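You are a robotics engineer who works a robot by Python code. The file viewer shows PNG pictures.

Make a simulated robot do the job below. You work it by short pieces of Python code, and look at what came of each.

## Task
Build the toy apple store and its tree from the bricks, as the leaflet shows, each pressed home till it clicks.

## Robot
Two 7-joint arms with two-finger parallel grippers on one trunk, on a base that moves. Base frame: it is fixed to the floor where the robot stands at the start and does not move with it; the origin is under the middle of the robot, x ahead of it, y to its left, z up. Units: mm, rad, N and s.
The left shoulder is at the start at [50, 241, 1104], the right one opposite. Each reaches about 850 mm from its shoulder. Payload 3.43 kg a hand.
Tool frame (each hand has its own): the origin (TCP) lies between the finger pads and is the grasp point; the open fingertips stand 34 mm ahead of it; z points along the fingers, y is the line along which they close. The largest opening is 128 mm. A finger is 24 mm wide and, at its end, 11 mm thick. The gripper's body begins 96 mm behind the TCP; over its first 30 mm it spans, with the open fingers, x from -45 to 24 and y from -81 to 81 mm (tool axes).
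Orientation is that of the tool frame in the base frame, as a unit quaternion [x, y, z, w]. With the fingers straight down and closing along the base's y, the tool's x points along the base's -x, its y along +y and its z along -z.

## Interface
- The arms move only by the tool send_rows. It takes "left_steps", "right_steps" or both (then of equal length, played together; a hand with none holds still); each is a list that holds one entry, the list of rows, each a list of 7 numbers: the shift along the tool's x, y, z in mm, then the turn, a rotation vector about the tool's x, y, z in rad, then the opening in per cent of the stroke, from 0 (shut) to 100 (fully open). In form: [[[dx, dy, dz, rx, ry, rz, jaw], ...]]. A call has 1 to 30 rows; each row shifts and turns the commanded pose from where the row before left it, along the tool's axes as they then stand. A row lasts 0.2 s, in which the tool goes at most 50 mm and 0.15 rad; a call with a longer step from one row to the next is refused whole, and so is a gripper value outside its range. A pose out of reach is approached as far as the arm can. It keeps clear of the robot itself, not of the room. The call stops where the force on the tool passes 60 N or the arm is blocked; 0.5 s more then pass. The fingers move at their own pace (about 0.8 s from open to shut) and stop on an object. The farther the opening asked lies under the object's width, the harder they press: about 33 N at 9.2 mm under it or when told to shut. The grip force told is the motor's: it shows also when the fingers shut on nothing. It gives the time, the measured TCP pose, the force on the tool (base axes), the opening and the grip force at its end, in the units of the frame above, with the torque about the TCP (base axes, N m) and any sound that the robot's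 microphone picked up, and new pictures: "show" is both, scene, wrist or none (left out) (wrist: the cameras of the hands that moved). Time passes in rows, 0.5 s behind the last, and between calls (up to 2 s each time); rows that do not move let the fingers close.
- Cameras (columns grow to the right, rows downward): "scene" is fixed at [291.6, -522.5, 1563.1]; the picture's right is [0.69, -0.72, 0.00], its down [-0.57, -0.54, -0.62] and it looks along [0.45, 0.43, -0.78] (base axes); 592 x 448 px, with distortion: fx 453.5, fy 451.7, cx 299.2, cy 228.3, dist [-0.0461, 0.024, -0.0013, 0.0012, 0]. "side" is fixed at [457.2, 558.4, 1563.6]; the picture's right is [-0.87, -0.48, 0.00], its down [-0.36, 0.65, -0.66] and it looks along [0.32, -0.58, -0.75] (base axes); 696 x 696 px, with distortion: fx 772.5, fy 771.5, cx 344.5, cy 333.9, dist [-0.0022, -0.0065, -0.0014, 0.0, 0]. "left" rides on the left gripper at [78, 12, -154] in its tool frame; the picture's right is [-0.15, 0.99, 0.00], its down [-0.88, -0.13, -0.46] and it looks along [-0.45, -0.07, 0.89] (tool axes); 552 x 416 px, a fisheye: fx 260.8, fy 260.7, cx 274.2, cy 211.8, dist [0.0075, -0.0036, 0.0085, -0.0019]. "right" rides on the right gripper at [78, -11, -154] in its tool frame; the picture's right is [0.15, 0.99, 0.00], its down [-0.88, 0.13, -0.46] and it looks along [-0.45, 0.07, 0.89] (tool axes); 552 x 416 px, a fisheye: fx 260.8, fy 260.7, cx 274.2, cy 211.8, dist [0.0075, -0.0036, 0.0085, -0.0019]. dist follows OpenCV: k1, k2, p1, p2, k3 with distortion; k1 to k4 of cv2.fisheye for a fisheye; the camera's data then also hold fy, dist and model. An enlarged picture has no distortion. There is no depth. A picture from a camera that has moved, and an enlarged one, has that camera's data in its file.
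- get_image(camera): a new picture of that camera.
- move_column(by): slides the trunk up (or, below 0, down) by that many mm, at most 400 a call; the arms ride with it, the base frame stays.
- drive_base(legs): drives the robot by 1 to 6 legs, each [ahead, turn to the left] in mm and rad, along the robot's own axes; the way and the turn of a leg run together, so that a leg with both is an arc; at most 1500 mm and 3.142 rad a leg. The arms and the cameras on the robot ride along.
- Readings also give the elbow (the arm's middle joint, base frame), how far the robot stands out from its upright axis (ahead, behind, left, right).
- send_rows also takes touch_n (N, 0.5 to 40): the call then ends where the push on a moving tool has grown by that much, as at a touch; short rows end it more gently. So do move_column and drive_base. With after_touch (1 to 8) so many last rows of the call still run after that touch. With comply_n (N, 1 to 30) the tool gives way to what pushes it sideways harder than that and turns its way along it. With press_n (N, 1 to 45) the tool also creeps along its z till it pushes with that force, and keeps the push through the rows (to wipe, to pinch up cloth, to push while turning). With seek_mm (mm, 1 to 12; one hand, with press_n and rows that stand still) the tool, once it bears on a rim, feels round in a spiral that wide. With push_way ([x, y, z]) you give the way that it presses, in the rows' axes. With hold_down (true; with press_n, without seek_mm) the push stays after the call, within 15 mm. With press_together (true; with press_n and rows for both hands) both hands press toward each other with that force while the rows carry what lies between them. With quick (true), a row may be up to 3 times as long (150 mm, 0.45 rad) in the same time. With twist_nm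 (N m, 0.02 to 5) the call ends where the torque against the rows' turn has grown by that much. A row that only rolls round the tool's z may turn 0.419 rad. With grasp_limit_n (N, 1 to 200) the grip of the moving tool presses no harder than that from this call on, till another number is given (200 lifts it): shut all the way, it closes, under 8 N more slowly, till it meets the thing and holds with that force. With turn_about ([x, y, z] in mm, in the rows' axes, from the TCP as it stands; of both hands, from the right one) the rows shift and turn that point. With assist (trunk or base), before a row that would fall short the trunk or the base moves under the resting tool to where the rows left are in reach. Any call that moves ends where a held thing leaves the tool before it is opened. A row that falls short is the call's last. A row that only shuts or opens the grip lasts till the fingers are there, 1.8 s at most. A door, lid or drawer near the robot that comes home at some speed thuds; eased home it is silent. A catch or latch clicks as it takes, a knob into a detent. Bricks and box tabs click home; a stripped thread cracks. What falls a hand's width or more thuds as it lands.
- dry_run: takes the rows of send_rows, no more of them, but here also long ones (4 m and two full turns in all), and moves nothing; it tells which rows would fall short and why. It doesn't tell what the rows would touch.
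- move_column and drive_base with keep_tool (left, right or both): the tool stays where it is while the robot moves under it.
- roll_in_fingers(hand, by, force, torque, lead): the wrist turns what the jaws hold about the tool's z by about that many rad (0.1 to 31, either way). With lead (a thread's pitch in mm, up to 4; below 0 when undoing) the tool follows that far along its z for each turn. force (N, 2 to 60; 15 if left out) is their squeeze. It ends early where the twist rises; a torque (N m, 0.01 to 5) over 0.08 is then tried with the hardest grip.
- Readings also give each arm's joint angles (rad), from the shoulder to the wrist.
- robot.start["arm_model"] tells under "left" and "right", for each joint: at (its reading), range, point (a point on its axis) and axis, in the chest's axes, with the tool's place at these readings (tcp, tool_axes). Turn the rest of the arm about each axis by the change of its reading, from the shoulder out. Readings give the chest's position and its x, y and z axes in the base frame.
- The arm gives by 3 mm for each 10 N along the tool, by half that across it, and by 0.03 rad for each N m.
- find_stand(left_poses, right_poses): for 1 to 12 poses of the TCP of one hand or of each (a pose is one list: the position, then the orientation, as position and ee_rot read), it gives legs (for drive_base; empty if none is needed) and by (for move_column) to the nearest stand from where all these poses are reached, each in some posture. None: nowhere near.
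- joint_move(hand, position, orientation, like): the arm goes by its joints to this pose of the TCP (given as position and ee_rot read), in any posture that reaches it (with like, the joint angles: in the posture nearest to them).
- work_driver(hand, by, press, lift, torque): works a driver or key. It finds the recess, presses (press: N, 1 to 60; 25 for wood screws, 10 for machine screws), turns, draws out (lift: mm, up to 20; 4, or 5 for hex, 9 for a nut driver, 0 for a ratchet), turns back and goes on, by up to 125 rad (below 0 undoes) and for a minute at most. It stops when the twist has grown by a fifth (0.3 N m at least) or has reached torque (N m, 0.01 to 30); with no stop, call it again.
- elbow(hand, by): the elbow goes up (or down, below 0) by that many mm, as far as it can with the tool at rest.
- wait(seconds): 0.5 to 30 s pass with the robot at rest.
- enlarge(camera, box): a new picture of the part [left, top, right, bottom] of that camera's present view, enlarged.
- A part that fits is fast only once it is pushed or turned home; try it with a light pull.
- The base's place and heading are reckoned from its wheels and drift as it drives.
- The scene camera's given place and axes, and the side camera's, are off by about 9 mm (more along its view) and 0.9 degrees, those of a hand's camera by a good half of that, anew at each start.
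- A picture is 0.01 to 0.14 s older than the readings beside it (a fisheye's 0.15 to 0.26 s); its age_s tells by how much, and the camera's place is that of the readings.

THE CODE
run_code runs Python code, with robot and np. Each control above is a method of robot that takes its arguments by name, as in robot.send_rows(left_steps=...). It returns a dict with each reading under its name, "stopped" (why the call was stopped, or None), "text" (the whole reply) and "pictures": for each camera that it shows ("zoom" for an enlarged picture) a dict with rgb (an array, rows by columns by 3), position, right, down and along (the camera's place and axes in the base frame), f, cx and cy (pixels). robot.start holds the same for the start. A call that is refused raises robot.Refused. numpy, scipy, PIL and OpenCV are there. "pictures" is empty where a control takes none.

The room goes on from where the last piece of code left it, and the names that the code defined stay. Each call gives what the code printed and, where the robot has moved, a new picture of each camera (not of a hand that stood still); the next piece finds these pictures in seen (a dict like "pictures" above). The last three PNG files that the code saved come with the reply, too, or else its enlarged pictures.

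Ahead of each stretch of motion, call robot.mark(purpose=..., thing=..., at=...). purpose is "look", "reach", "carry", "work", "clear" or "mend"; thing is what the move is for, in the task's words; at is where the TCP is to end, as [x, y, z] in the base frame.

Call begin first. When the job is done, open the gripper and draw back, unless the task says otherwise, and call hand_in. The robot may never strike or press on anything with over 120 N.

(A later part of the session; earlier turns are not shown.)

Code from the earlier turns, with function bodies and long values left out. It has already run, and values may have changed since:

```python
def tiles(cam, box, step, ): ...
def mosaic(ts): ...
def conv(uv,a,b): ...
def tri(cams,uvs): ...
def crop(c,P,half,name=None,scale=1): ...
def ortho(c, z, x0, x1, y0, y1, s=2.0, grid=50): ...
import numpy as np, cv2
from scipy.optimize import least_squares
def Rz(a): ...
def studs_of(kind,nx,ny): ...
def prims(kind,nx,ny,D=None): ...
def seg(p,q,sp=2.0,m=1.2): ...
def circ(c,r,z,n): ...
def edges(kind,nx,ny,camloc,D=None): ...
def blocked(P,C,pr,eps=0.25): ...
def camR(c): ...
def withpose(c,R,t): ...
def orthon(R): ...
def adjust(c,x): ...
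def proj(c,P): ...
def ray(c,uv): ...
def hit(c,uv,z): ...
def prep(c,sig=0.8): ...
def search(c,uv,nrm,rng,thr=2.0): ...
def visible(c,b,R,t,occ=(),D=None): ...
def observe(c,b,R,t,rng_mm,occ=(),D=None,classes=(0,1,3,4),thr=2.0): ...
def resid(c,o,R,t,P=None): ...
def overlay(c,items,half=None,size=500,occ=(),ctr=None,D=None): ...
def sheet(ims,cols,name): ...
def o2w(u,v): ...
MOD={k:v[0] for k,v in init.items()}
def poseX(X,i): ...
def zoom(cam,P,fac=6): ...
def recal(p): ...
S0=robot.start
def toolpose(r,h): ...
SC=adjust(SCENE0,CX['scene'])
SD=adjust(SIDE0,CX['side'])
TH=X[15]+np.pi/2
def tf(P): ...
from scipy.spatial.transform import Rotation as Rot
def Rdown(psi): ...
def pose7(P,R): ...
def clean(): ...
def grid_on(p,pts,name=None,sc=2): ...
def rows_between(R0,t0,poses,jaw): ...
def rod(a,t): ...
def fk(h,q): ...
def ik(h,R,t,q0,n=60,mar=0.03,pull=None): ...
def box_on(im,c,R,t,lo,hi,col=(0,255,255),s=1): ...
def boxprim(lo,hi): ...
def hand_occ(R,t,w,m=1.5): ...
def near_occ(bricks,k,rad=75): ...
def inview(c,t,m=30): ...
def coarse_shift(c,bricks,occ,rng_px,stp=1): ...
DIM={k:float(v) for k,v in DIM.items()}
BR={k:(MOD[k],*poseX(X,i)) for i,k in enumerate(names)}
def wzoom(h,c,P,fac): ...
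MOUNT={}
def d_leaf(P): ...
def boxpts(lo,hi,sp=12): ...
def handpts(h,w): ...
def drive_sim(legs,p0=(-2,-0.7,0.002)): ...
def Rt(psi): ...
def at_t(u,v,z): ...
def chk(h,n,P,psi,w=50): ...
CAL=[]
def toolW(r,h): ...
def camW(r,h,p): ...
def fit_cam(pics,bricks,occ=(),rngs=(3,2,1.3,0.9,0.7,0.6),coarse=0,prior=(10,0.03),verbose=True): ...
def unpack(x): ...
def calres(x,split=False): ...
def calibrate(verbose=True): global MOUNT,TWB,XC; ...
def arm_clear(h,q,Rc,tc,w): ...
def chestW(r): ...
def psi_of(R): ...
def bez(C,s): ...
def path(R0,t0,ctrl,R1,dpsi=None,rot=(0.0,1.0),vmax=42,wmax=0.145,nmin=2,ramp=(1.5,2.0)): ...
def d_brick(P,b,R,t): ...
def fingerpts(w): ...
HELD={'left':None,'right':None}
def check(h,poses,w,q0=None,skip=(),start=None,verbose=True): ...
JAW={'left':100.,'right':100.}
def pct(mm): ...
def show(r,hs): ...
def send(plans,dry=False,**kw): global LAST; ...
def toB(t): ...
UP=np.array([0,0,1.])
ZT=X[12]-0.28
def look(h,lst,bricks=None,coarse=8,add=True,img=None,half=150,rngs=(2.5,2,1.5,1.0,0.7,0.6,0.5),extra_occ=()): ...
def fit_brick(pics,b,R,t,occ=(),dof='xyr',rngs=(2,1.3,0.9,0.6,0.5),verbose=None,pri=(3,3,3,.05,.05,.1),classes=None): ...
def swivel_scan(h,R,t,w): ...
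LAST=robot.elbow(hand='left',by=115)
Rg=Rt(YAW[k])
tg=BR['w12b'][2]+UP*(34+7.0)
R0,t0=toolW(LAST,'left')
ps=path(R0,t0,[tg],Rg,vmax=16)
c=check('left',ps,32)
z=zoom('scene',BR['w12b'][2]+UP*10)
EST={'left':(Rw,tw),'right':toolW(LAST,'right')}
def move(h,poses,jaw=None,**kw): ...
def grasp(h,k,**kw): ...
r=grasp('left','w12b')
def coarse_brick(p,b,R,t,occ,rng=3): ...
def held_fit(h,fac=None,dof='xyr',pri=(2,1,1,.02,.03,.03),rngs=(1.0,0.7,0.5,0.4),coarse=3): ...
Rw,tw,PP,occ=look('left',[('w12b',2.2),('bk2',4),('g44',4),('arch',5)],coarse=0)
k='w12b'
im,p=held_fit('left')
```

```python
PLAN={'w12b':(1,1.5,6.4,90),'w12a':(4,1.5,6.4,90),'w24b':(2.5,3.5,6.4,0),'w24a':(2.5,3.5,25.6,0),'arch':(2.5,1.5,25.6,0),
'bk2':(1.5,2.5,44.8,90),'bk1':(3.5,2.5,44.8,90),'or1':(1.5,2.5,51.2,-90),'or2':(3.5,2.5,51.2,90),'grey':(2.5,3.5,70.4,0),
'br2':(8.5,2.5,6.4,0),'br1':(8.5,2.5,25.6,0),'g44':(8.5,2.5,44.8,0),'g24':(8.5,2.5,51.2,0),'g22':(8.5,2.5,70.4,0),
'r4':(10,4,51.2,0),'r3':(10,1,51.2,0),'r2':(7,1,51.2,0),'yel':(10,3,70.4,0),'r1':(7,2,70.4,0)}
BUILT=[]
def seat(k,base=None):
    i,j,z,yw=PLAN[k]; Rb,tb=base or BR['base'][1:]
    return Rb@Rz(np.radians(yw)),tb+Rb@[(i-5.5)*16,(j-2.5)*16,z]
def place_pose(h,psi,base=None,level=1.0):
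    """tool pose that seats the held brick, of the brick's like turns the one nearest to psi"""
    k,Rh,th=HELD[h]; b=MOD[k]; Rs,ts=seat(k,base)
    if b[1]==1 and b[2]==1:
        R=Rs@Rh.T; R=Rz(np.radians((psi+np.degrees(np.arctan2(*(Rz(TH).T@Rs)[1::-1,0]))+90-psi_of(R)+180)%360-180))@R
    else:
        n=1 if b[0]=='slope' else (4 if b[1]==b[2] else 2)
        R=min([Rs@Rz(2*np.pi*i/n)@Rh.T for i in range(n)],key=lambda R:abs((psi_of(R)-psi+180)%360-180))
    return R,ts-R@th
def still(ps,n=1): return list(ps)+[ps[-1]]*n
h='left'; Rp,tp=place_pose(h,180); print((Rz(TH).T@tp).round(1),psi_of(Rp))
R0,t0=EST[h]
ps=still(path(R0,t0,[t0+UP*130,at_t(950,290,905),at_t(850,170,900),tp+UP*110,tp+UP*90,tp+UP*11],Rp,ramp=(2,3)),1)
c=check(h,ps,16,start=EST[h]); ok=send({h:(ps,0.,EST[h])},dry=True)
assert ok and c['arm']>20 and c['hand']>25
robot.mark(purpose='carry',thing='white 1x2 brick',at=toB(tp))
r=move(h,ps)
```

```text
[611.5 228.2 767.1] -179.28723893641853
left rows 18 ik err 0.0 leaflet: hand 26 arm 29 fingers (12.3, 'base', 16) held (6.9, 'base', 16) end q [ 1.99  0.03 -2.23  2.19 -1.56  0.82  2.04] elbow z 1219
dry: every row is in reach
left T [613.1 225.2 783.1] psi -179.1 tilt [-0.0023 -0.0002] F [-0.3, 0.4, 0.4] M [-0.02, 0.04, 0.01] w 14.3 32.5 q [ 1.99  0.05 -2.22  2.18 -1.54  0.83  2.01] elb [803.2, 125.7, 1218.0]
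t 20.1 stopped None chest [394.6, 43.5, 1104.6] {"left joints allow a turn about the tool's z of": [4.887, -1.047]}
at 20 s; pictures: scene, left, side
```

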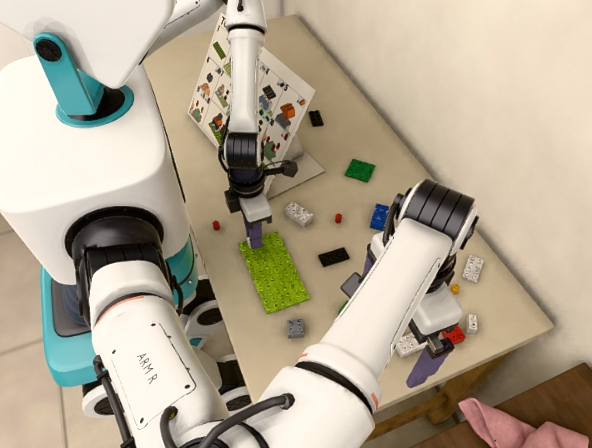

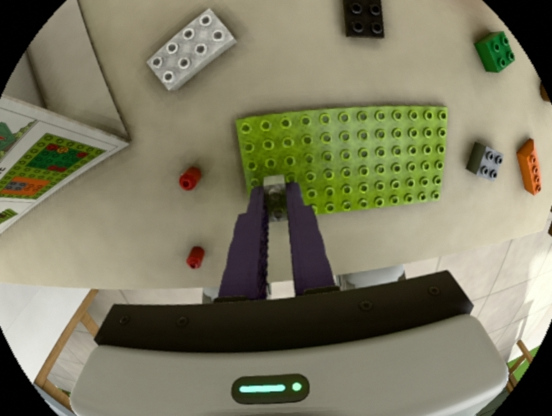

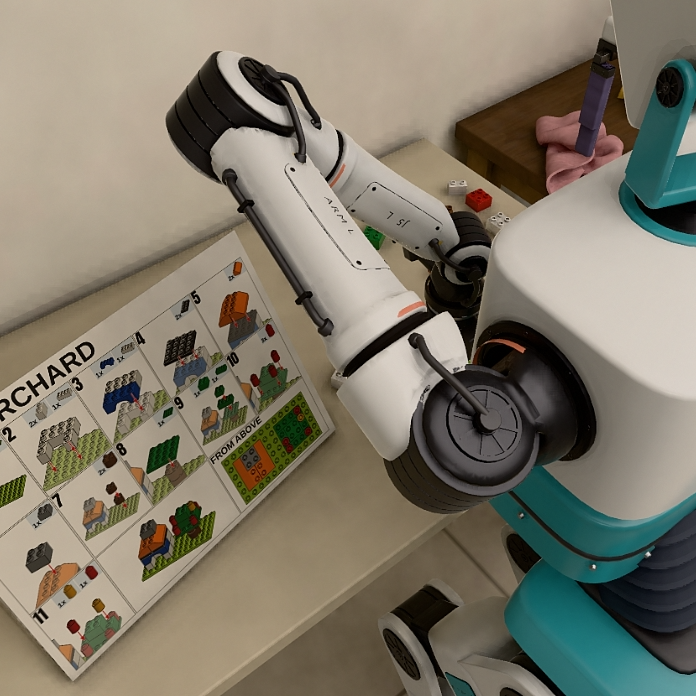

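```python
def held_world(h):
    R,t=EST[h]; k,Rh,th=HELD[h]; return R@Rh,R@th+t
def seat_err(h,Rb=None,tb=None,lab='error'):
    k=HELD[h][0]; b=MOD[k]; Rs,ts=seat(k)
    if Rb is None: Rb,tb=held_world(h)
    Rq=Rz(TH).T; n=1 if b[0]=='slope' else (4 if b[1]==b[2] else 2)
    yw=np.arctan2(*(Rs.T@Rb)[1::-1,0]); yw=0 if b[1]==1 else (yw+np.pi/n)%(2*np.pi/n)-np.pi/n
    e=Rq@(tb-ts); print(lab,'u,v,z',e.round(2),'yaw %.4f'%yw,'tilt',(Rq@Rb[:,2])[:2].round(4)); return e,yw
def look_site(h,add=True,coarse=5,others=True):
    k=HELD[h][0] if HELD[h] else None; R,t=toolW(LAST,h); tip=t+R@[8,0,45]
    lst=[(tip,2.2),(tip+R@[15,0,0],4),(BR['base'][2],2.6)]
    Rw,tw,PP,occ=look(h,lst,bricks=None if others else ['base']+BUILT,coarse=coarse,add=add); EST[h]=(Rw,tw)
    return PP,occ
PP,occ=look_site('left'); print((Rz(TH).T@EST['left'][1]).round(2))
im,p=held_fit('left',coarse=0)
e=seat_err('left')
z=zoom('scene',held_world('left')[1]); clean()
Rb,tb=held_world('left'); oc=hand_occ(*EST['left'],16,0.5)
Rb2,tb2=fit_brick([z,p],MOD['w12b'],Rb,tb,oc,dof='xyzabr',verbose='two views',rngs=(1,0.7,0.5)); seat_err('left',Rb2,tb2,'two views')
fit_brick([z],*BR['base'],hand_occ(*EST['left'],16,3),dof='xyr',verbose='base in scene',rngs=(1,0.7,0.5))
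sheet([im,overlay(PP[1],[BR['base']],half=60,size=600,occ=occ,ctr=tb),overlay(z,[(MOD['w12b'],Rb,tb)],half=35,size=600,occ=oc)],3,'a.png')
```

```text
coarse [ 1.  -0.5] 1.71
fit_cam n 2749 med px 0.24 inl 0.89 dx [-0.14  1.06 -0.37] [-0.0003 -0.0007 -0.0026]
left vision - reading [-0.42  1.13 -0.43] [-0.     -0.0007 -0.0026]
[612.68 226.36 782.64]
held n 141 med 0.073 inl 0.85 shift(T) [0.09 0.14 0.  ] [ 0.      0.     -0.0095]
  (6 dof) n 144 med 0.064 inl 0.94 shift(T) [ 0.77 -0.02  1.6 ] [ 0.0041 -0.0075  0.0003]
in tool [ 0.66 -0.19 39.54] z axis [ 0.0046 -0.0022 -1.    ] yaw -178.74
error u,v,z [ 1.05 -1.82 15.54] yaw -0.0084 tilt [0.0059 0.0035]
two views n 136 med 0.092 inl 0.83 shift(T) [ 0.6  -0.23  1.23] [-0.0068 -0.0036  0.0245]
two views u,v,z [ 1.7  -2.15 16.77] yaw 0.0161 tilt [0.0021 0.0103]
base in scene n 699 med 0.051 inl 0.88 shift(T) [0.15 0.16 0.  ] [ 0.      0.     -0.0002]
at 20 s; pictures: a.png
```

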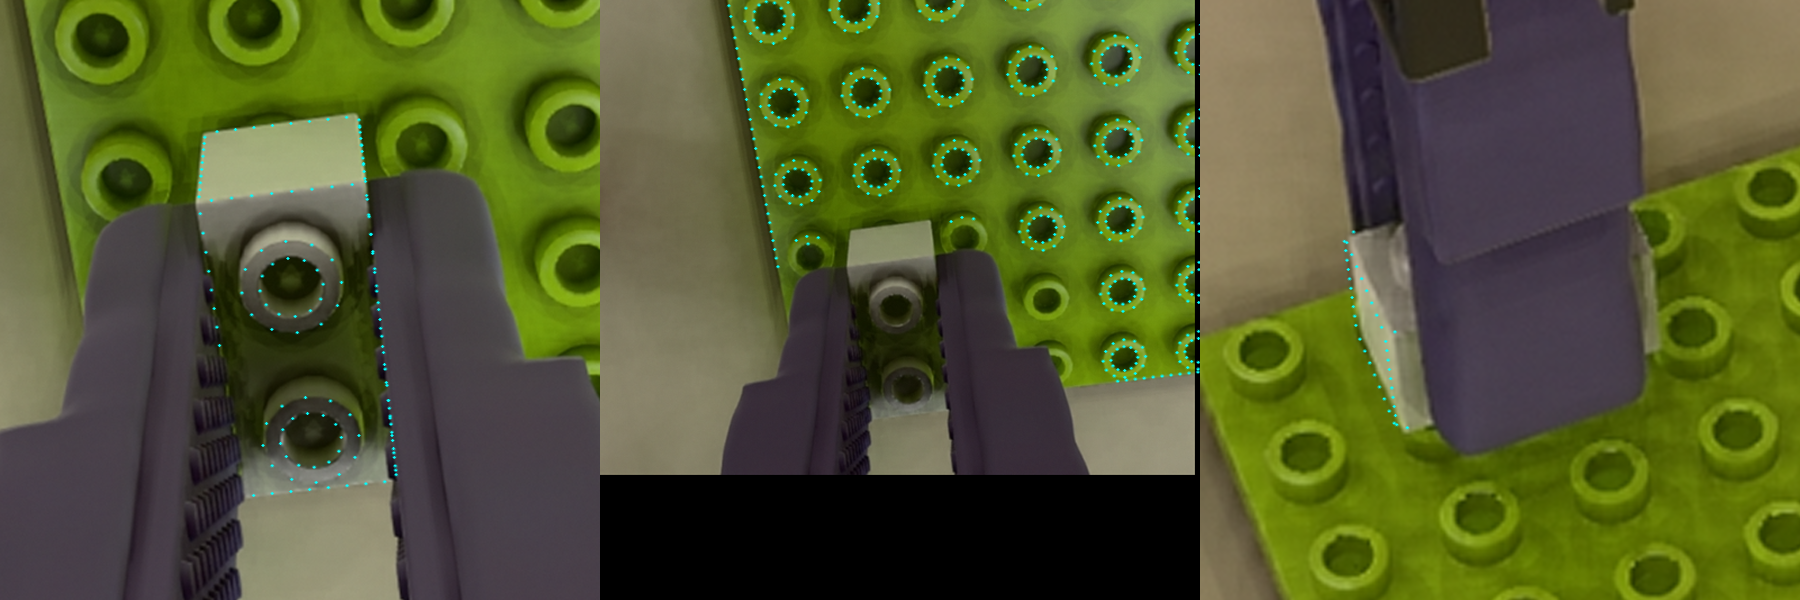

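```python
def fit_dims(pics,B,occ,dk=('gap','sr','ir','sh','H','P')):
    x=np.zeros(6)
    for rng in (0.6,0.5,0.4):
        O=[]
        for ci,p in enumerate(pics):
            c=adjust(p,x)
            for k,(b,R,t) in B.items():
                if not inview(c,t,100 if b[1]==12 else 10): continue
                o=observe(c,b,R,t,rng,occ,classes=(0,1,2,3,4))
                if o is None or len(o['idx'])<5: continue
                o['dP']=[]
                for d in dk:
                    D=dict(DIM); D[d]+=1e-3; o['dP'].append((edges(*b,o['cl'],D)[0][o['idx']]-o['P'])/1e-3)
                O.append((ci,o,R,t))
        def fun(v):
            cs=[adjust(p,v[:6]) for p in pics]
            return np.concatenate([resid(cs[ci],o,R,t,o['P']+np.tensordot(v[6:],np.array(o['dP']),1))/0.08 for ci,o,R,t in O]+[v[6:]])
        s=least_squares(fun,np.r_[x,np.zeros(len(dk))],loss='cauchy',x_scale='jac'); x=s.x[:6]
    print(x.round(3),{d:round(DIM[d]+v,2) for d,v in zip(dk,s.x[6:])},np.median(abs(s.fun))*0.08,len(s.fun))
c=camW(LAST,'left',S0['pictures']['left']); R,t=EST['left']
tl=[withpose(wzoom('left',c,P,6),R@MOUNT['left'][0],R@MOUNT['left'][1]+t) for P in (at_t(650,215,730),at_t(650,160,730),at_t(610,165,730),at_t(640,100,730),BR['w24a'][2]+UP*10,BR['r2'][2]+UP*10)]; clean()
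for q in tl: prep(q)
print([q['f'] for q in tl],DIM)
fit_dims(tl,{k:BR[k] for k in ('base','w24a','r2')},occ)
Rb,tb=held_world('left')
z['cx']+=0; 
Rq,tq=fit_brick([z],*BR['base'],hand_occ(*EST['left'],16,3),dof='xy',rngs=(0.7,0.5))
d=proj(z,tq+[0,0,8])-proj(z,BR['base'][2]+[0,0,8]); print('scene px offset',d); z2=dict(z); z2['cx']+=d[0]; z2['cy']+=d[1]
Rb2,tb2=fit_brick([p],MOD['w12b'],Rb,tb,oc,dof='xyz',verbose='wrist xyz',rngs=(0.7,0.5,0.4),classes=(0,1,2,4))
Rb2,tb2=fit_brick([z2,p],MOD['w12b'],Rb2,tb2,oc,dof='xyz',verbose='two views',rngs=(0.7,0.5,0.4),classes=(0,1,2,4)); seat_err('left',Rb2,tb2,'two views')
print('in tool',R.T@(tb2-t))
im=overlay(z2,[(MOD['w12b'],Rb2,tb2)],half=25,size=800,occ=oc)
ctr=tb2+[0,0,8]; hp=25/(np.linalg.norm(ctr-z2['position'])/z2['f']); u,v=proj(z2,ctr); s_=800/(2*hp); q=dict(z2); q.update(f=z2['f']*s_,cx=(z2['cx']-(u-hp))*s_,cy=(z2['cy']-(v-hp))*s_)
for sg in (1,-1):
    ys=sorted([sg*7.5,sg*18.5]); box_on(im,q,R,t,(-12,ys[0],4),(12,ys[1],34),(255,255,0))
sheet([im,overlay(p,[(MOD['w12b'],Rb2,tb2)],half=22,size=800,occ=oc)],2,'a.png')
```

```text
[1422.4, 1290.0, 1387.2, 1010.1, 835.0, 1326.6] {'gap': 0.2938441587984353, 'sr': 4.597133552679784, 'ir': 2.915799577582967, 'sh': 4.246065257425664, 'H': 18.64171650745842, 'P': 5.896296881478418, 'lo': 6.6615218586079905, 'y0': -0.11978521443066002}
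[-0.035  0.262  0.028 -0.001 -0.001  0.   ] {'gap': np.float64(0.23), 'sr': np.float64(4.61), 'ir': np.float64(2.96), 'sh': np.float64(4.26), 'H': np.float64(18.61), 'P': np.float64(5.92)} 0.04788711174382906 3048
scene px offset [ 0.24397287 -0.46644834]
wrist xyz n 74 med 0.072 inl 0.89 shift(T) [ 0.99 -0.02  2.05] [0. 0. 0.]
two views n 104 med 0.086 inl 0.79 shift(T) [-0.05  0.   -0.11] [0. 0. 0.]
two views u,v,z [ 1.98 -1.83 17.47] yaw -0.0084 tilt [0.0059 0.0035]
in tool [ 1.59109094 -0.15745672 37.59822997]
at 20 s; pictures: a.png
```

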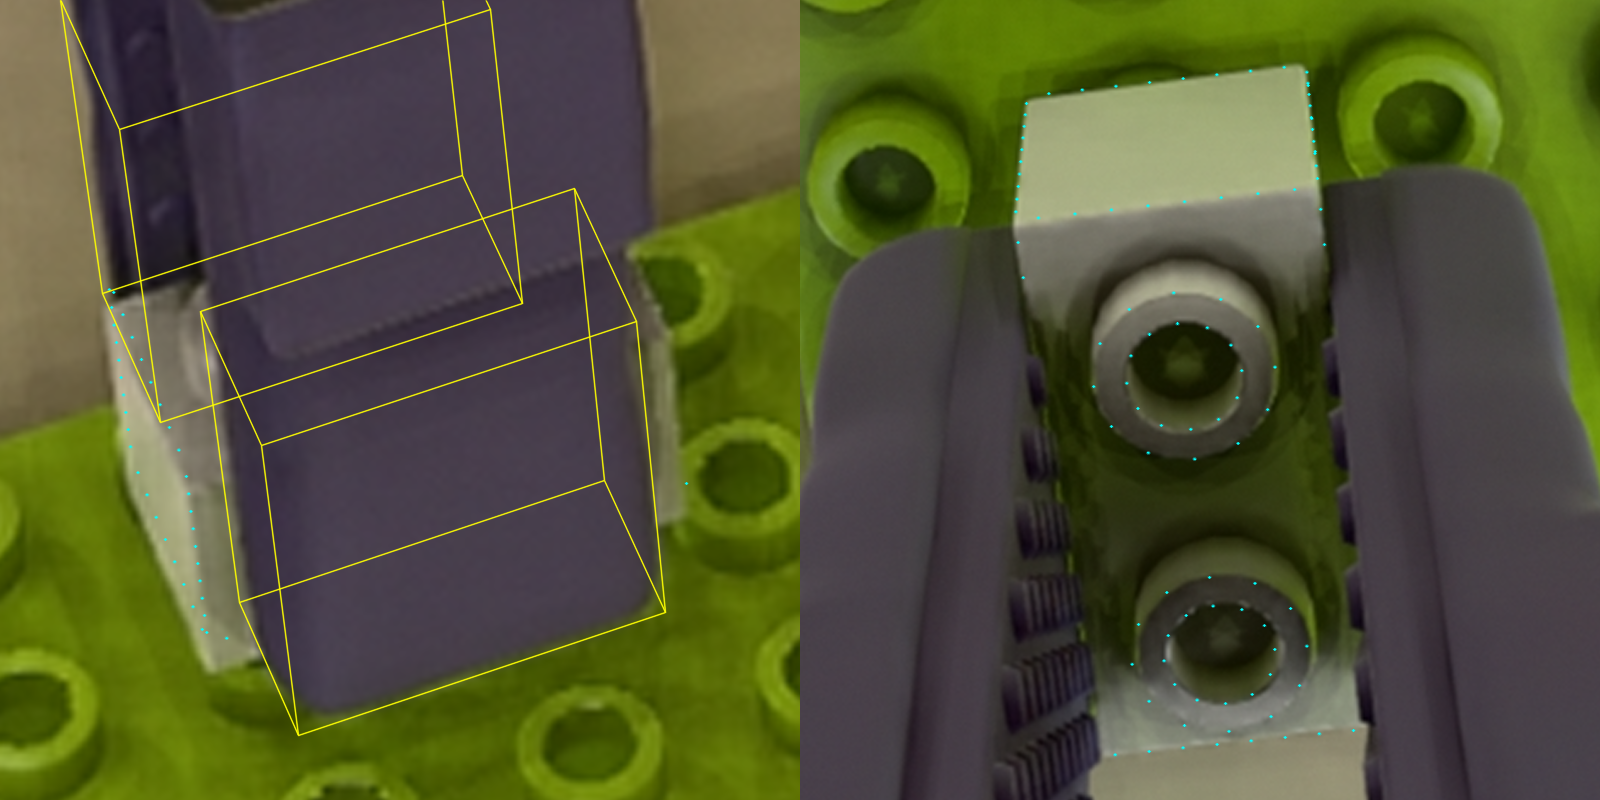

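```python
DIM.update(gap=0.24,ir=2.95,sr=4.62)
a_,b_,hh=16-0.24,8-0.24,DIM['H']
Rb,tb=held_world('left'); sx=np.sign((Rz(TH).T@Rb)[0,0])
pk=[((-a_*sx,b_*sx,hh),(105,303)),((-a_*sx,-b_*sx,0),(215,672)),((a_*sx,-b_*sx,0),(683,522))]
o=observe(p,MOD['w12b'],Rb,tb,0.5,oc,classes=(0,1,2,3,4))
f=lambda d:np.concatenate([resid(p,o,Rb,tb+d)/0.3]+[(proj(q,Rb@np.array(l)+tb+d)-uv)/16/0.15 for l,uv in pk])
s=least_squares(f,np.zeros(3),loss='soft_l1'); print((Rz(TH).T@s.x).round(2),(s.fun[-6:]*0.15).round(2))
print('in tool',R.T@(tb+s.x-t)); seat_err('left',Rb,tb+s.x)
```

```text
[-0.02  0.01 -0.11] [-0.67 -0.1  -1.24 -0.25 -0.46 -0.22]
in tool [ 0.63876668 -0.20164002 39.65278008]
error u,v,z [ 1.03 -1.81 15.42] yaw -0.0084 tilt [0.0059 0.0035]
at 20 s; pictures: none, as the robot has not moved
```

```python
k,Rh,th=HELD['left']; Rh=Rz(np.radians(-0.4))@Rh; HELD['left']=(k,Rh,th+[0.25,0,0])
h='left'; Rp,tp=place_pose(h,180); R0,t0=EST[h]
ps=still(path(R0,t0,[tp+UP*10,tp+UP*6],Rp,vmax=6),1)
robot.mark(purpose='carry',thing='white 1x2 brick',at=toB(tp))
r=move(h,ps)
PP,occ=look_site(h,coarse=0); e=seat_err(h)
```

```text
left T [612.8 227.6 772.1] psi -179.2 tilt [ 0.0098 -0.0006] F [-0.5, -1.2, -0.9] M [0.0, -0.03, -0.03] w 14.3 32.5 q [ 1.98  0.02 -2.25  2.18 -1.58  0.81  2.06] elb [797.4, 116.4, 1214.3]
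t 21.3 stopped None chest [395.9, 43.5, 1101.9] {"left joints allow a turn about the tool's z of": [5.061, -0.873]}
fit_cam n 2565 med px 0.25 inl 0.89 dx [-1.78  0.78  0.32] [-0.     -0.0003 -0.0008]
left vision - reading [-1.88  0.09  0.3 ] [ 0.0001 -0.0003 -0.0008]
error u,v,z [-0.01 -0.26  5.28] yaw -0.0017 tilt [-0.005  -0.0011]
at 21 s; pictures: scene, left, side, 218_zoom.png, 219_zoom.png, 220_zoom.png
```

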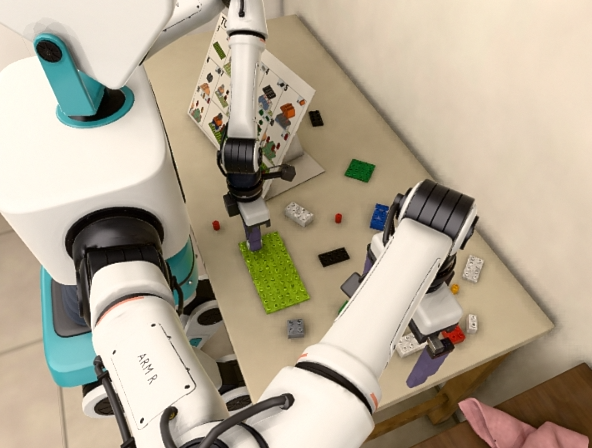

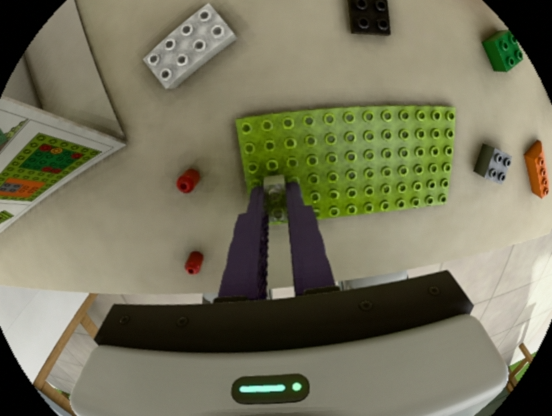

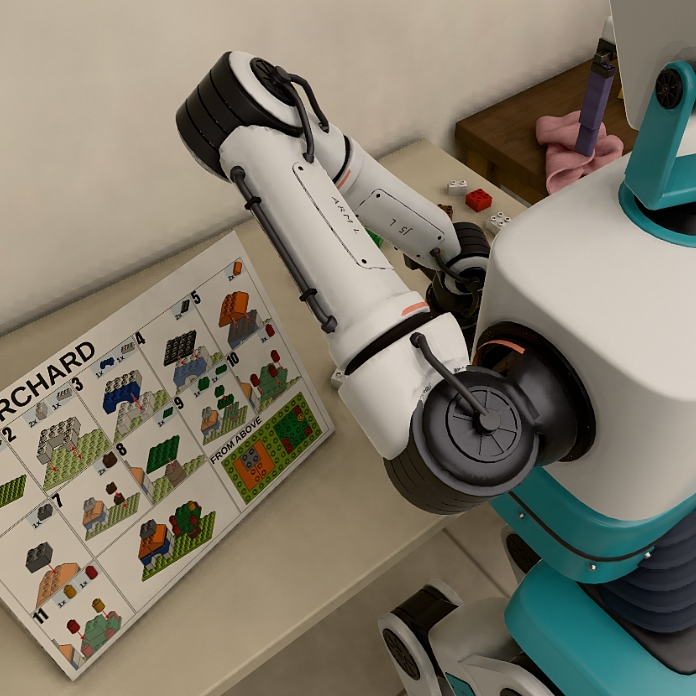

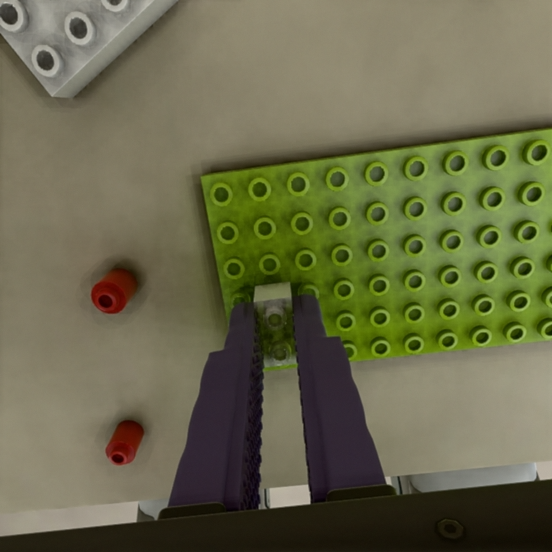

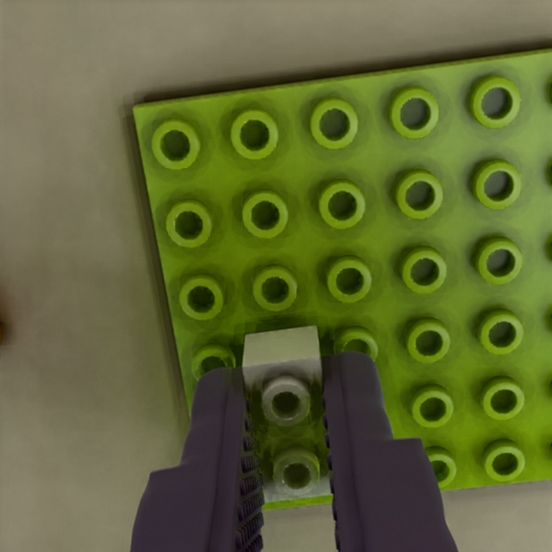

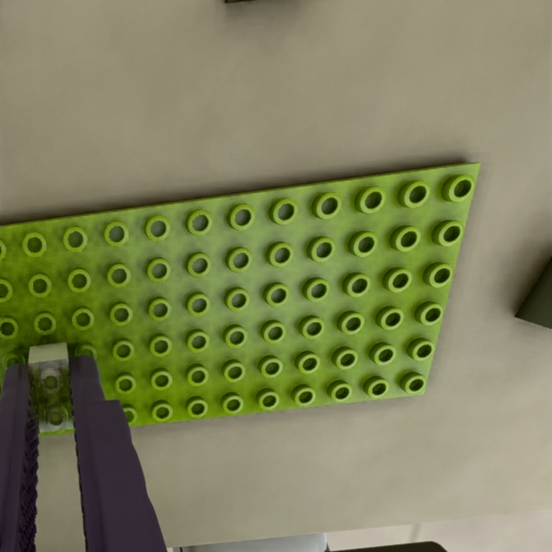

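```python
robot.mark(purpose='work',thing='white 1x2 brick',at=toB(tp))
R0,t0=EST[h]
ps=[(R0,t0+(tp-t0)*[1,1,0]*min(1,n/2)-UP*1.1*n) for n in range(1,11)]
r=move(h,ps,touch_n=16); print(r['text'][:300])
```

```text
left T [610.9 227.8 767.7] psi -179.3 tilt [ 0.0098 -0.0007] F [-0.9, -0.2, 0.3] M [0.03, 0.03, -0.01] w 14.3 33.3 q [ 1.97  0.02 -2.26  2.18 -1.6   0.81  2.06] elb [797.7, 116.0, 1214.6]
t 24.0 stopped stopped in row 10 (left hand): the force on the tool changed by as much as was asked; the commanded pose now lies on the row's line, as far along as the tool got chest [395.8, 43.5, 1101.8] {"left joints allow a turn about the tool's z of": [5.061, -0.873], 'heard': 'click', 'stopped in row 10 (left hand)': "the force on the tool changed by as much as was asked; the commanded pose now lies on the row's line, as far along as the tool got"}
t: 24.0
left_position: [649.5, -37.9, 766.3]
left_ee_rot: [0.981, -0.195, 0.005, 0.0]
left_ft_force: [-0.9, -0.2, 0.3]
left_wrist_torque: [0.03, 0.03, -0.01]
left_grip_width: 14.3
left_grip_force: 33.3
left_joint angles: [1.967, 0.016, -2.255, 2.178, -1.599, 0.808, 2.065]
left_elbow: [797.7, 116.0,
at 24 s; pictures: scene, left, side
```

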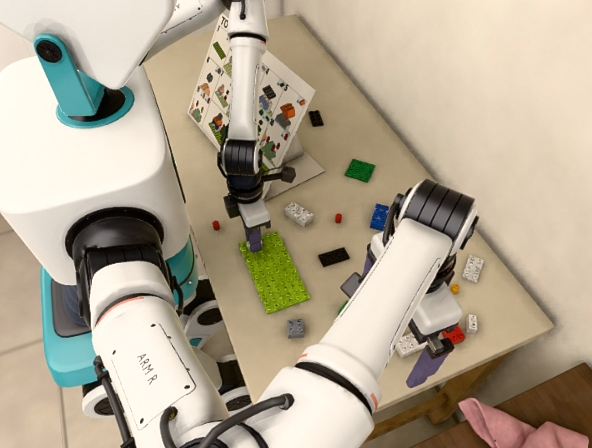

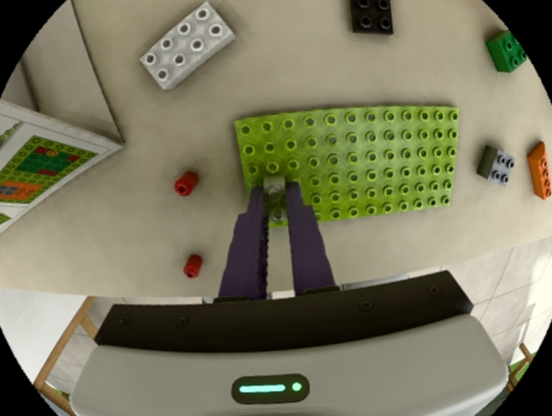

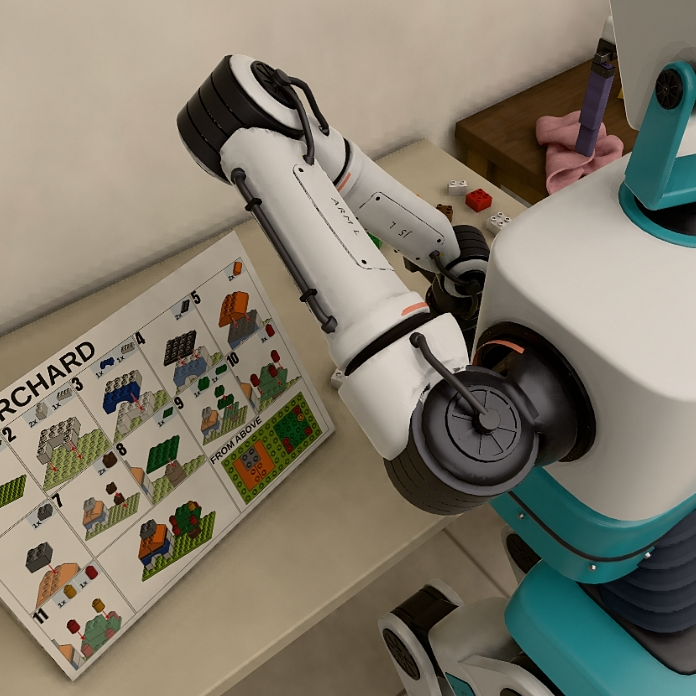

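```python
def set_base(R,t):
    BR['base']=(MOD['base'],R,t)
    for k in BUILT: BR[k]=(MOD[k],*seat(k))
def fit_site(pics,B,occ,rngs,coarse=0,prior=(2,0.005),verbose=True):
    """camera pose and the planar shift of the build together"""
    base=pics[0]; x=np.zeros(9); grp=set(['base']+BUILT); c0=BR['base'][2].copy()
    for p in pics: prep(p)
    if coarse:
        mm=np.median([np.linalg.norm(t-base['position']) for _,_,t in B.values() if inview(base,t)])/base['f']
        stp=max(1,int(0.5/mm)); d,q=coarse_shift(base,B,occ,int(coarse/mm),stp)
        cc=np.array(base['rgb'].shape[1::-1])/2; a,b=ray(base,cc),ray(base,cc+d); x[3:6]=np.cross(b,a)
    mv=lambda P,x:(P-c0)@Rz(x[8]).T+c0+[x[6],x[7],0]
    for rng in rngs:
        cs=[adjust(p,x) for p in pics]; O=[]
        Bx={k:((b,Rz(x[8])@R,mv(t,x)) if k in grp else (b,R,t)) for k,(b,R,t) in B.items()}
        for ci,c in enumerate(cs):
            for k,(b,R,t) in Bx.items():
                if not inview(c,t,30 if b[1]<12 else 100): continue
                mm=np.linalg.norm(t-c['position'])/c['f']
                cl=(0,1,2,6) if rng>1.4 else ((0,1,2,4,6) if mm>0.33 else (0,1,2,3,4,6))
                oc=[(prims(*Bx[j][0]),*Bx[j][1:]) for j in BUILT if j!=k and j in Bx] if k in grp else near_occ(Bx,k,50)+[(prims(*Bx[j][0])[:1],*Bx[j][1:]) for j in BUILT if j in Bx]
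                o=observe(c,b,R,t,rng,list(occ)+oc,classes=cl)
                if o is not None and len(o['idx'])>5:
                    o['W']=o['P']@B[k][1].T+B[k][2]; o['g']=k in grp
                    o['w']=np.where(o['K']==2,0.5,1.0)*(0.6 if k in BUILT else 1); O.append((ci,o))
        def px(x):
            cs=[adjust(p,x) for p in pics]
            return [((proj(cs[ci],mv(o['W'],x) if o['g'] else o['W'])-o['uv'])*o['n']).sum(1) for ci,o in O]
        fun=lambda x:np.concatenate([e*o['w']/max(0.45,0.25*rng/o['mmpx']) for e,(ci,o) in zip(px(x),O)]+[x[:3]/prior[0],x[3:6]/prior[1],x[6:]/[0.3,0.3,0.003]])
        x=least_squares(fun,x,loss='cauchy',x_scale=[1,1,1,.003,.003,.003,1,1,.01]).x
    E=px(x); eg=np.abs(np.concatenate([e for e,(ci,o) in zip(E,O) if o['g']]+[[0]])); el=np.abs(np.concatenate([e for e,(ci,o) in zip(E,O) if not o['g']]+[[0]]))
    if verbose: print('site: build n %d med %.2f | loose n %d med %.2f px | build moved'%(len(eg),np.median(eg),len(el),np.median(el)),(Rz(TH).T@[x[6],x[7],0])[:2].round(2),'%.4f'%x[8])
    c=adjust(base,x); return camR(c),c['position'],(Rz(x[8])@BR['base'][1],mv(c0,x))
def look_site(h,add=True,coarse=5,rngs=(2.5,1.6,1.0,0.7,0.5,0.4),lst=None):
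    R,t=toolW(LAST,h); tip=t+R@[8,0,45]; c=camW(LAST,h,S0['pictures'][h])
    lst=lst or [(tip,2.0),(tip+R@[15,0,0],4),(BR['base'][2],2.6)]
    PP=[camW(LAST,h,wzoom(h,c,P,f)) for P,f in lst]; clean()
    occ=hand_occ(R,t,LAST[h+'_grip_width'],3)
    B={k:v for k,v in BR.items() if not any(x and x[0]==k for x in HELD.values())}
    if HELD[h]:
        k,Rh,th=HELD[h]; b=MOD[k]; occ.append((boxprim((-b[1]*8-2,-b[2]*8-2,-1.5),(b[1]*8+2,b[2]*8+2,12 if b[0]=='plate' else 25)),R@Rh,R@th+t))
    Rc,tc,bp=fit_site(PP,B,occ,rngs,coarse); set_base(*bp)
    if add: CAL.append((h,*toolpose(LAST,h),Rc,tc,1))
    Rw=Rc@MOUNT[h][0].T; tw=tc-Rw@MOUNT[h][1]; print(h,'at',(Rz(TH).T@tw).round(2),'vision - reading',(Rz(TH).T@(tw-t)).round(2),(Rz(TH).T@Rot.from_matrix(Rw@R.T).as_rotvec()).round(4))
    EST[h]=(Rw,tw); return [withpose(p,Rc,tc) for p in PP],occ
def flush_zooms():
    # a tiny picture keeps the reply free of the enlarged ones
    pass
PP,occ=look_site(h,coarse=0)
old=HELD[h]; im,p=held_fit(h,coarse=0); e=seat_err(h)
Rs,ts=seat('w12b'); R,t=EST[h]; print('seat in tool',(R.T@(ts-t)).round(2),'before',old[2].round(2))
z=zoom('scene',ts); clean()
sheet([overlay(p,[(MOD['w12b'],Rs,ts)],half=22,size=600,occ=oc),overlay(z,[(MOD['w12b'],Rs,ts),BR['base']],half=30,size=600,occ=hand_occ(R,t,16,0.2),ctr=ts+UP*8)],2,'a.png')
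```

```text
site: build n 2391 med 0.28 | loose n 345 med 0.27 px | build moved [ 0.38 -0.24] 0.0033
left at [611.3  227.81 767.14] vision - reading [ 0.38  0.01 -0.54] [-0.0012  0.0003  0.0004]
held n 137 med 0.075 inl 0.94 shift(T) [-0.19  0.06  0.  ] [ 0.      0.     -0.0058]
  (6 dof) n 138 med 0.064 inl 0.93 shift(T) [ 0.26 -0.02  0.6 ] [ 0.005   0.0006 -0.    ]
in tool [ 0.72 -0.25 39.54] z axis [ 0.0046 -0.0023 -1.    ] yaw -178.81
error u,v,z [-0.02  0.12  0.05] yaw -0.0115 tilt [-0.0044  0.0002]
seat in tool [ 0.74 -0.13 39.58] before [ 0.91 -0.19 39.54]
at 24 s; pictures: a.png
```

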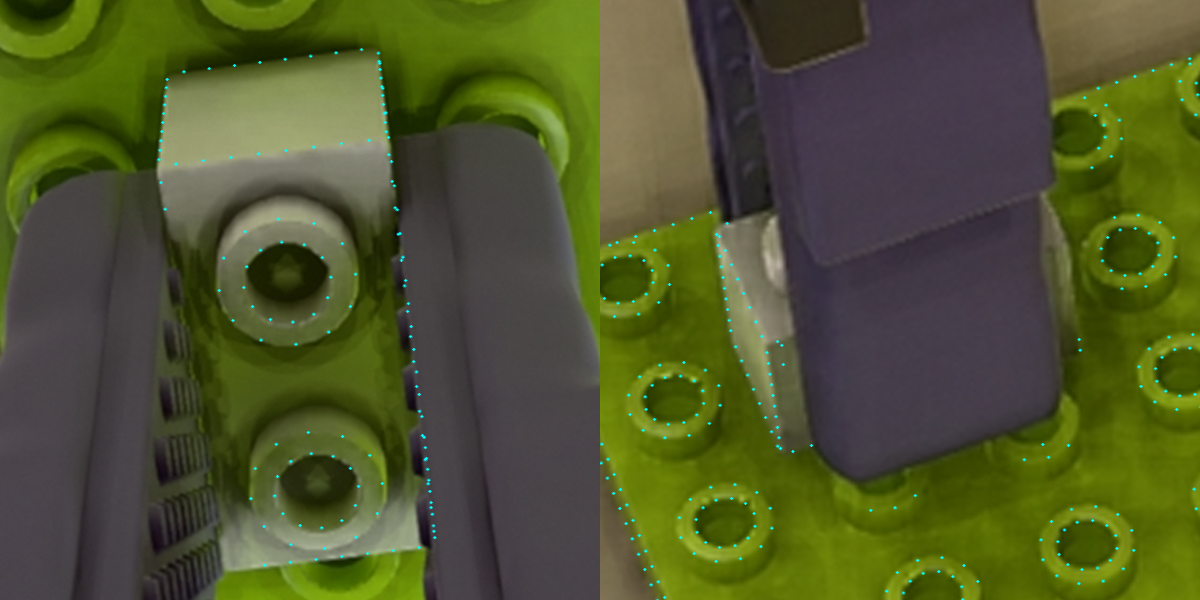

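```python
def yaw_t(k): return np.degrees(np.arctan2(*(Rz(TH).T@BR[k][1])[1::-1,0]))
def done(h):
    k=HELD[h][0]; BUILT.append(k); BR[k]=(MOD[k],*seat(k)); HELD[h]=None
def near(a,ref,per=180): return a+per*np.round((ref-a)/per)
done('left'); calibrate()
h='left'; R0,t0=EST[h]; k='bk2'
Rg=Rt(near(yaw_t(k)+90,170)); tg=BR[k][2]+UP*34.7
ps=[(R0,t0)]+still(path(R0,t0,[t0+UP*150,at_t(780,120,900),at_t(1080,200,960),at_t(960,560,980),tg+UP*170,tg+UP*60],Rg,ramp=(2,2)),1)
n=len(ps); jaws=np.interp(np.arange(n),[0,4,n-6,n],[26,26,78,78])
c=check(h,ps,list(jaws),start=EST[h]); ok=send({h:(ps,[pct(j) for j in jaws],EST[h])},dry=True)
print([(Rz(TH).T@p[1]).round(0).tolist() for p in ps])
```

```text
TWB0 [-0.49  1.69  2.  ] [-0.0001 -0.      0.001 ] TWB1 [0.67 1.79 1.28] [ 0.0015 -0.0001 -0.0076] finger [11.51 34.    0.66]
left [  85.44    9.2  -156.4 ] [-0.0023 -0.005  -0.0063]
right [  82.72   -9.14 -153.04] [-0.0048 -0.0005  0.0082]
[[ 0.3 -1.1 -0.5 -0.4 -0.  -0.9]
 [ 1.2 -0.   1.2  0.4 -0.1 -0.2]
 [-0.2 -0.8  1.1  0.5 -0.5  0.6]
 [ 0.5  0.4  0.5  0.2  1.7  1.9]
 [-1.2 -0.3 -0.2 -0.2 -1.3 -0.2]
 [ 0.4  1.9 -0.5 -0.  -0.1 -0.9]
 [-3.1  1.2  1.   0.1  0.1 -0.1]
 [ 1.  -0.7 -0.7 -0.3  0.6  0.5]]
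rms [0.83, 0.88, 0.89, 0] []
left rows 23 ik err 0.1 leaflet: hand 74 arm 64 fingers (1.3, 'base', 0) held (999, '') end q [ 1.74  0.75 -2.14  1.02 -1.21  1.26 -0.01] elbow z 1134
dry: every row is in reach
[[611.0, 228.0, 767.0], [612.0, 228.0, 777.0], [618.0, 224.0, 807.0], [639.0, 216.0, 841.0], [671.0, 208.0, 865.0], [708.0, 204.0, 883.0], [747.0, 206.0, 897.0], [786.0, 214.0, 908.0], [823.0, 229.0, 918.0], [857.0, 250.0, 926.0], [887.0, 277.0, 933.0], [912.0, 310.0, 938.0], [930.0, 346.0, 941.0], [943.0, 385.0, 942.0], [951.0, 425.0, 941.0], [953.0, 466.0, 937.0], [951.0, 506.0, 929.0], [945.0, 544.0, 915.0], [936.0, 577.0, 892.0], [928.0, 596.0, 857.0], [926.0, 600.0, 826.0], [925.0, 600.0, 816.0], [925.0, 600.0, 816.0]]
at 24 s; pictures: scene, side
```

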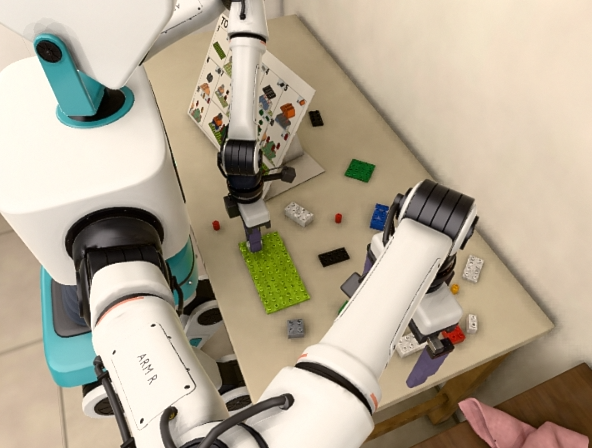

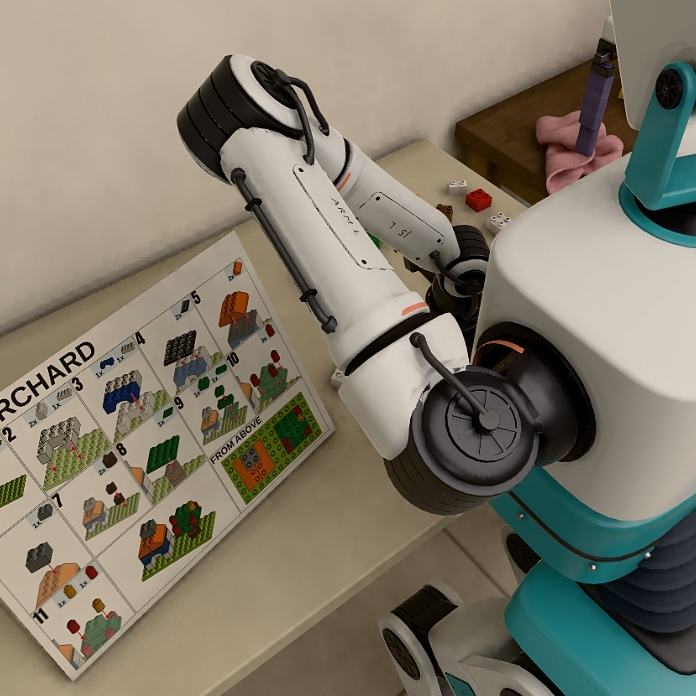

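```python
robot.mark(purpose='clear',thing='white 1x2 brick',at=toB(t0))
r=move(h,ps[:1],pct(26))
assert r['left_grip_width']>24
robot.mark(purpose='reach',thing='black 2x4 plate',at=toB(ps[-1][1]))
r=move(h,ps[1:],[pct(j) for j in jaws[1:]])
print(arm_clear('left',LAST['left_joint angles'],*chestW(LAST),78))
# plan the right arm's change of posture
k='w24b'; Rc,tc=chestW(LAST)
for psi in (near(yaw_t(k)+90,-90),near(yaw_t(k)+90,90)):
    q0=np.array([1.6,0.7,-1.9,1.4,-1.4,1.3,-np.radians(psi)-2.2]); 
    q,e,_=ik('right',Rc.T@Rt(psi),Rc.T@(BR[k][2]+UP*140-tc),q0); print(psi,q.round(2),e)
```

```text
left T [613.3 228.2 768. ] psi -179.3 tilt [ 0.0099 -0.0006] F [-0.3, 0.3, -0.8] M [-0.01, 0.0, 0.01] w 26.5 0.0 q [ 1.97  0.02 -2.26  2.18 -1.6   0.81  2.06] elb [801.5, 120.4, 1209.1]
t 24.8 stopped None chest [395.9, 43.5, 1101.9] {'left_mean force': [0.02, 0.19, 0.03], 'right_mean force': [-0.06, -0.32, -0.05], "left joints allow a turn about the tool's z of": [5.061, -0.873]}
left T [925.1 600.6 816.2] psi 168.6 tilt [-0.0011 -0.0023] F [-0.5, 0.0, 0.7] M [0.02, 0.01, 0.01] w 77.7 0.1 q [ 1.74  0.76 -2.12  1.03 -1.23  1.27  0.  ] elb [834.7, 329.0, 1132.2]
t 29.3 stopped None chest [395.9, 43.6, 1102.1] {"left joints allow a turn about the tool's z of": [2.967, -2.967]}
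(np.float64(79.15333609123763), np.float64(63.86851456504121), array([ 841.07371745,  330.44992296, 1134.01260049]))
-88.04788631481958 [ 1.8   0.95 -1.89  1.7  -1.46  1.42 -0.91] 0.0008726783276695765
91.95211368518042 [ 2.21  0.49 -2.54  2.13 -1.76  0.91 -2.97] 229.1282408900194
at 29 s; pictures: scene, left, side
```

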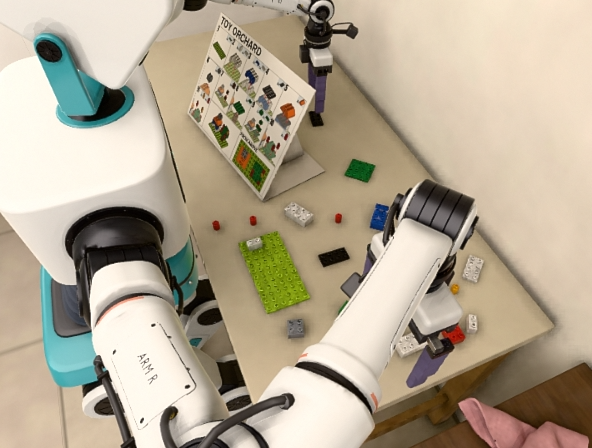

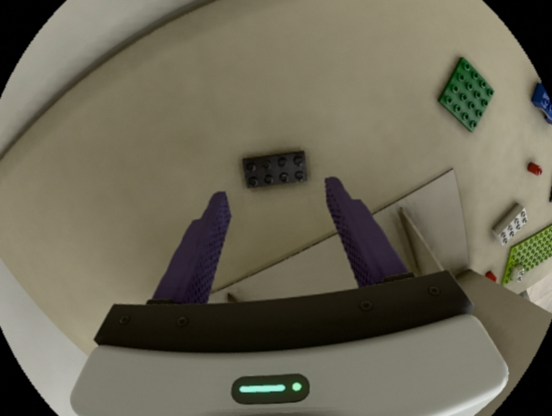

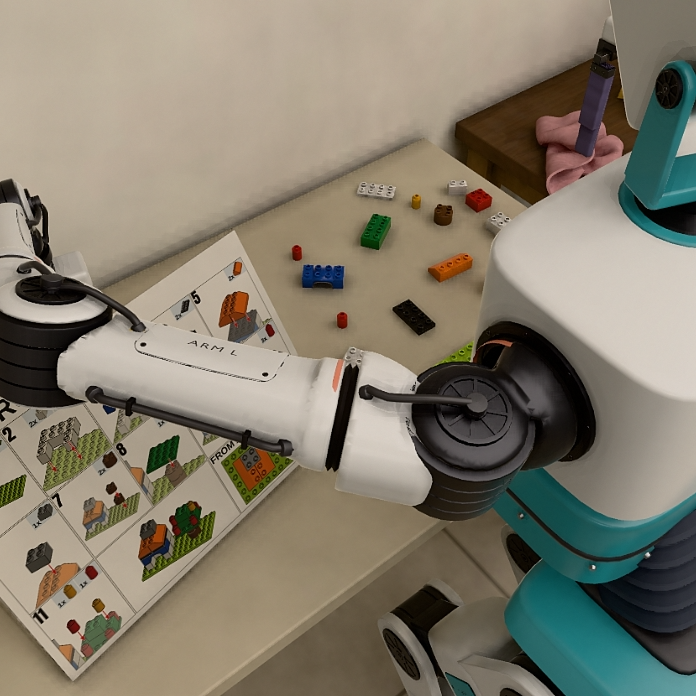

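```python
h='right'; k='w24b'; Rg=Rt(near(yaw_t(k)+90,-90)); tg=BR[k][2]+UP*41.5
qa=np.array(LAST['right_joint angles'])
qb,e,_=ik(h,Rc.T@Rg,Rc.T@(tg+UP*120-tc),[1.8,0.95,-1.89,1.7,-1.46,1.42,-0.91])
for f in np.linspace(0,1,9):
    R,t,P,A=fk(h,qa+f*(qb-qa)); print((Rz(TH).T@(Rc@t+tc)).round(0),(Rz(TH).T@Rc@R[:,2]).round(2),(Rz(TH).T@(Rc@P[3]+tc)).round(0))
print(qb.round(2))
print('pink cloth',tri([SC,SD],[np.array([1002,1192])*2.,np.array([1088,30])*3.]), 'brown table corner',tf(hit(SD,np.array([912,0])*3.,ZT)))
```

```text
[ 703. -159.  987.] [ 0.  0. -1.] [ 447. -316. 1232.]
[ 699. -202.  974.] [ 0.04  0.09 -1.  ] [ 411. -334. 1200.]
[ 699. -219.  948.] [ 0.07  0.19 -0.98] [ 394. -345. 1159.]
[ 708. -211.  917.] [ 0.07  0.29 -0.95] [ 400. -350. 1117.]
[ 726. -184.  890.] [ 0.05  0.36 -0.93] [ 425. -348. 1085.]
[ 748. -147.  872.] [ 0.01  0.38 -0.93] [ 464. -339. 1069.]
[ 771. -115.  864.] [-0.03  0.33 -0.95] [ 509. -326. 1075.]
[794. -99. 867.] [-0.04  0.2  -0.98] [ 550. -307. 1102.]
[ 820. -108.  883.] [ 0.  0. -1.] [ 578. -284. 1148.]
[ 1.83  0.95 -1.88  1.69 -1.43  1.46 -0.91]
pink cloth (array([ 676.77719398, -557.36721576,  801.44382434]), [np.float64(34.01691438169582), np.float64(34.016914381695955)]) brown table corner [1096. -250.  721.]
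at 29 s; pictures: none, as the robot has not moved
```

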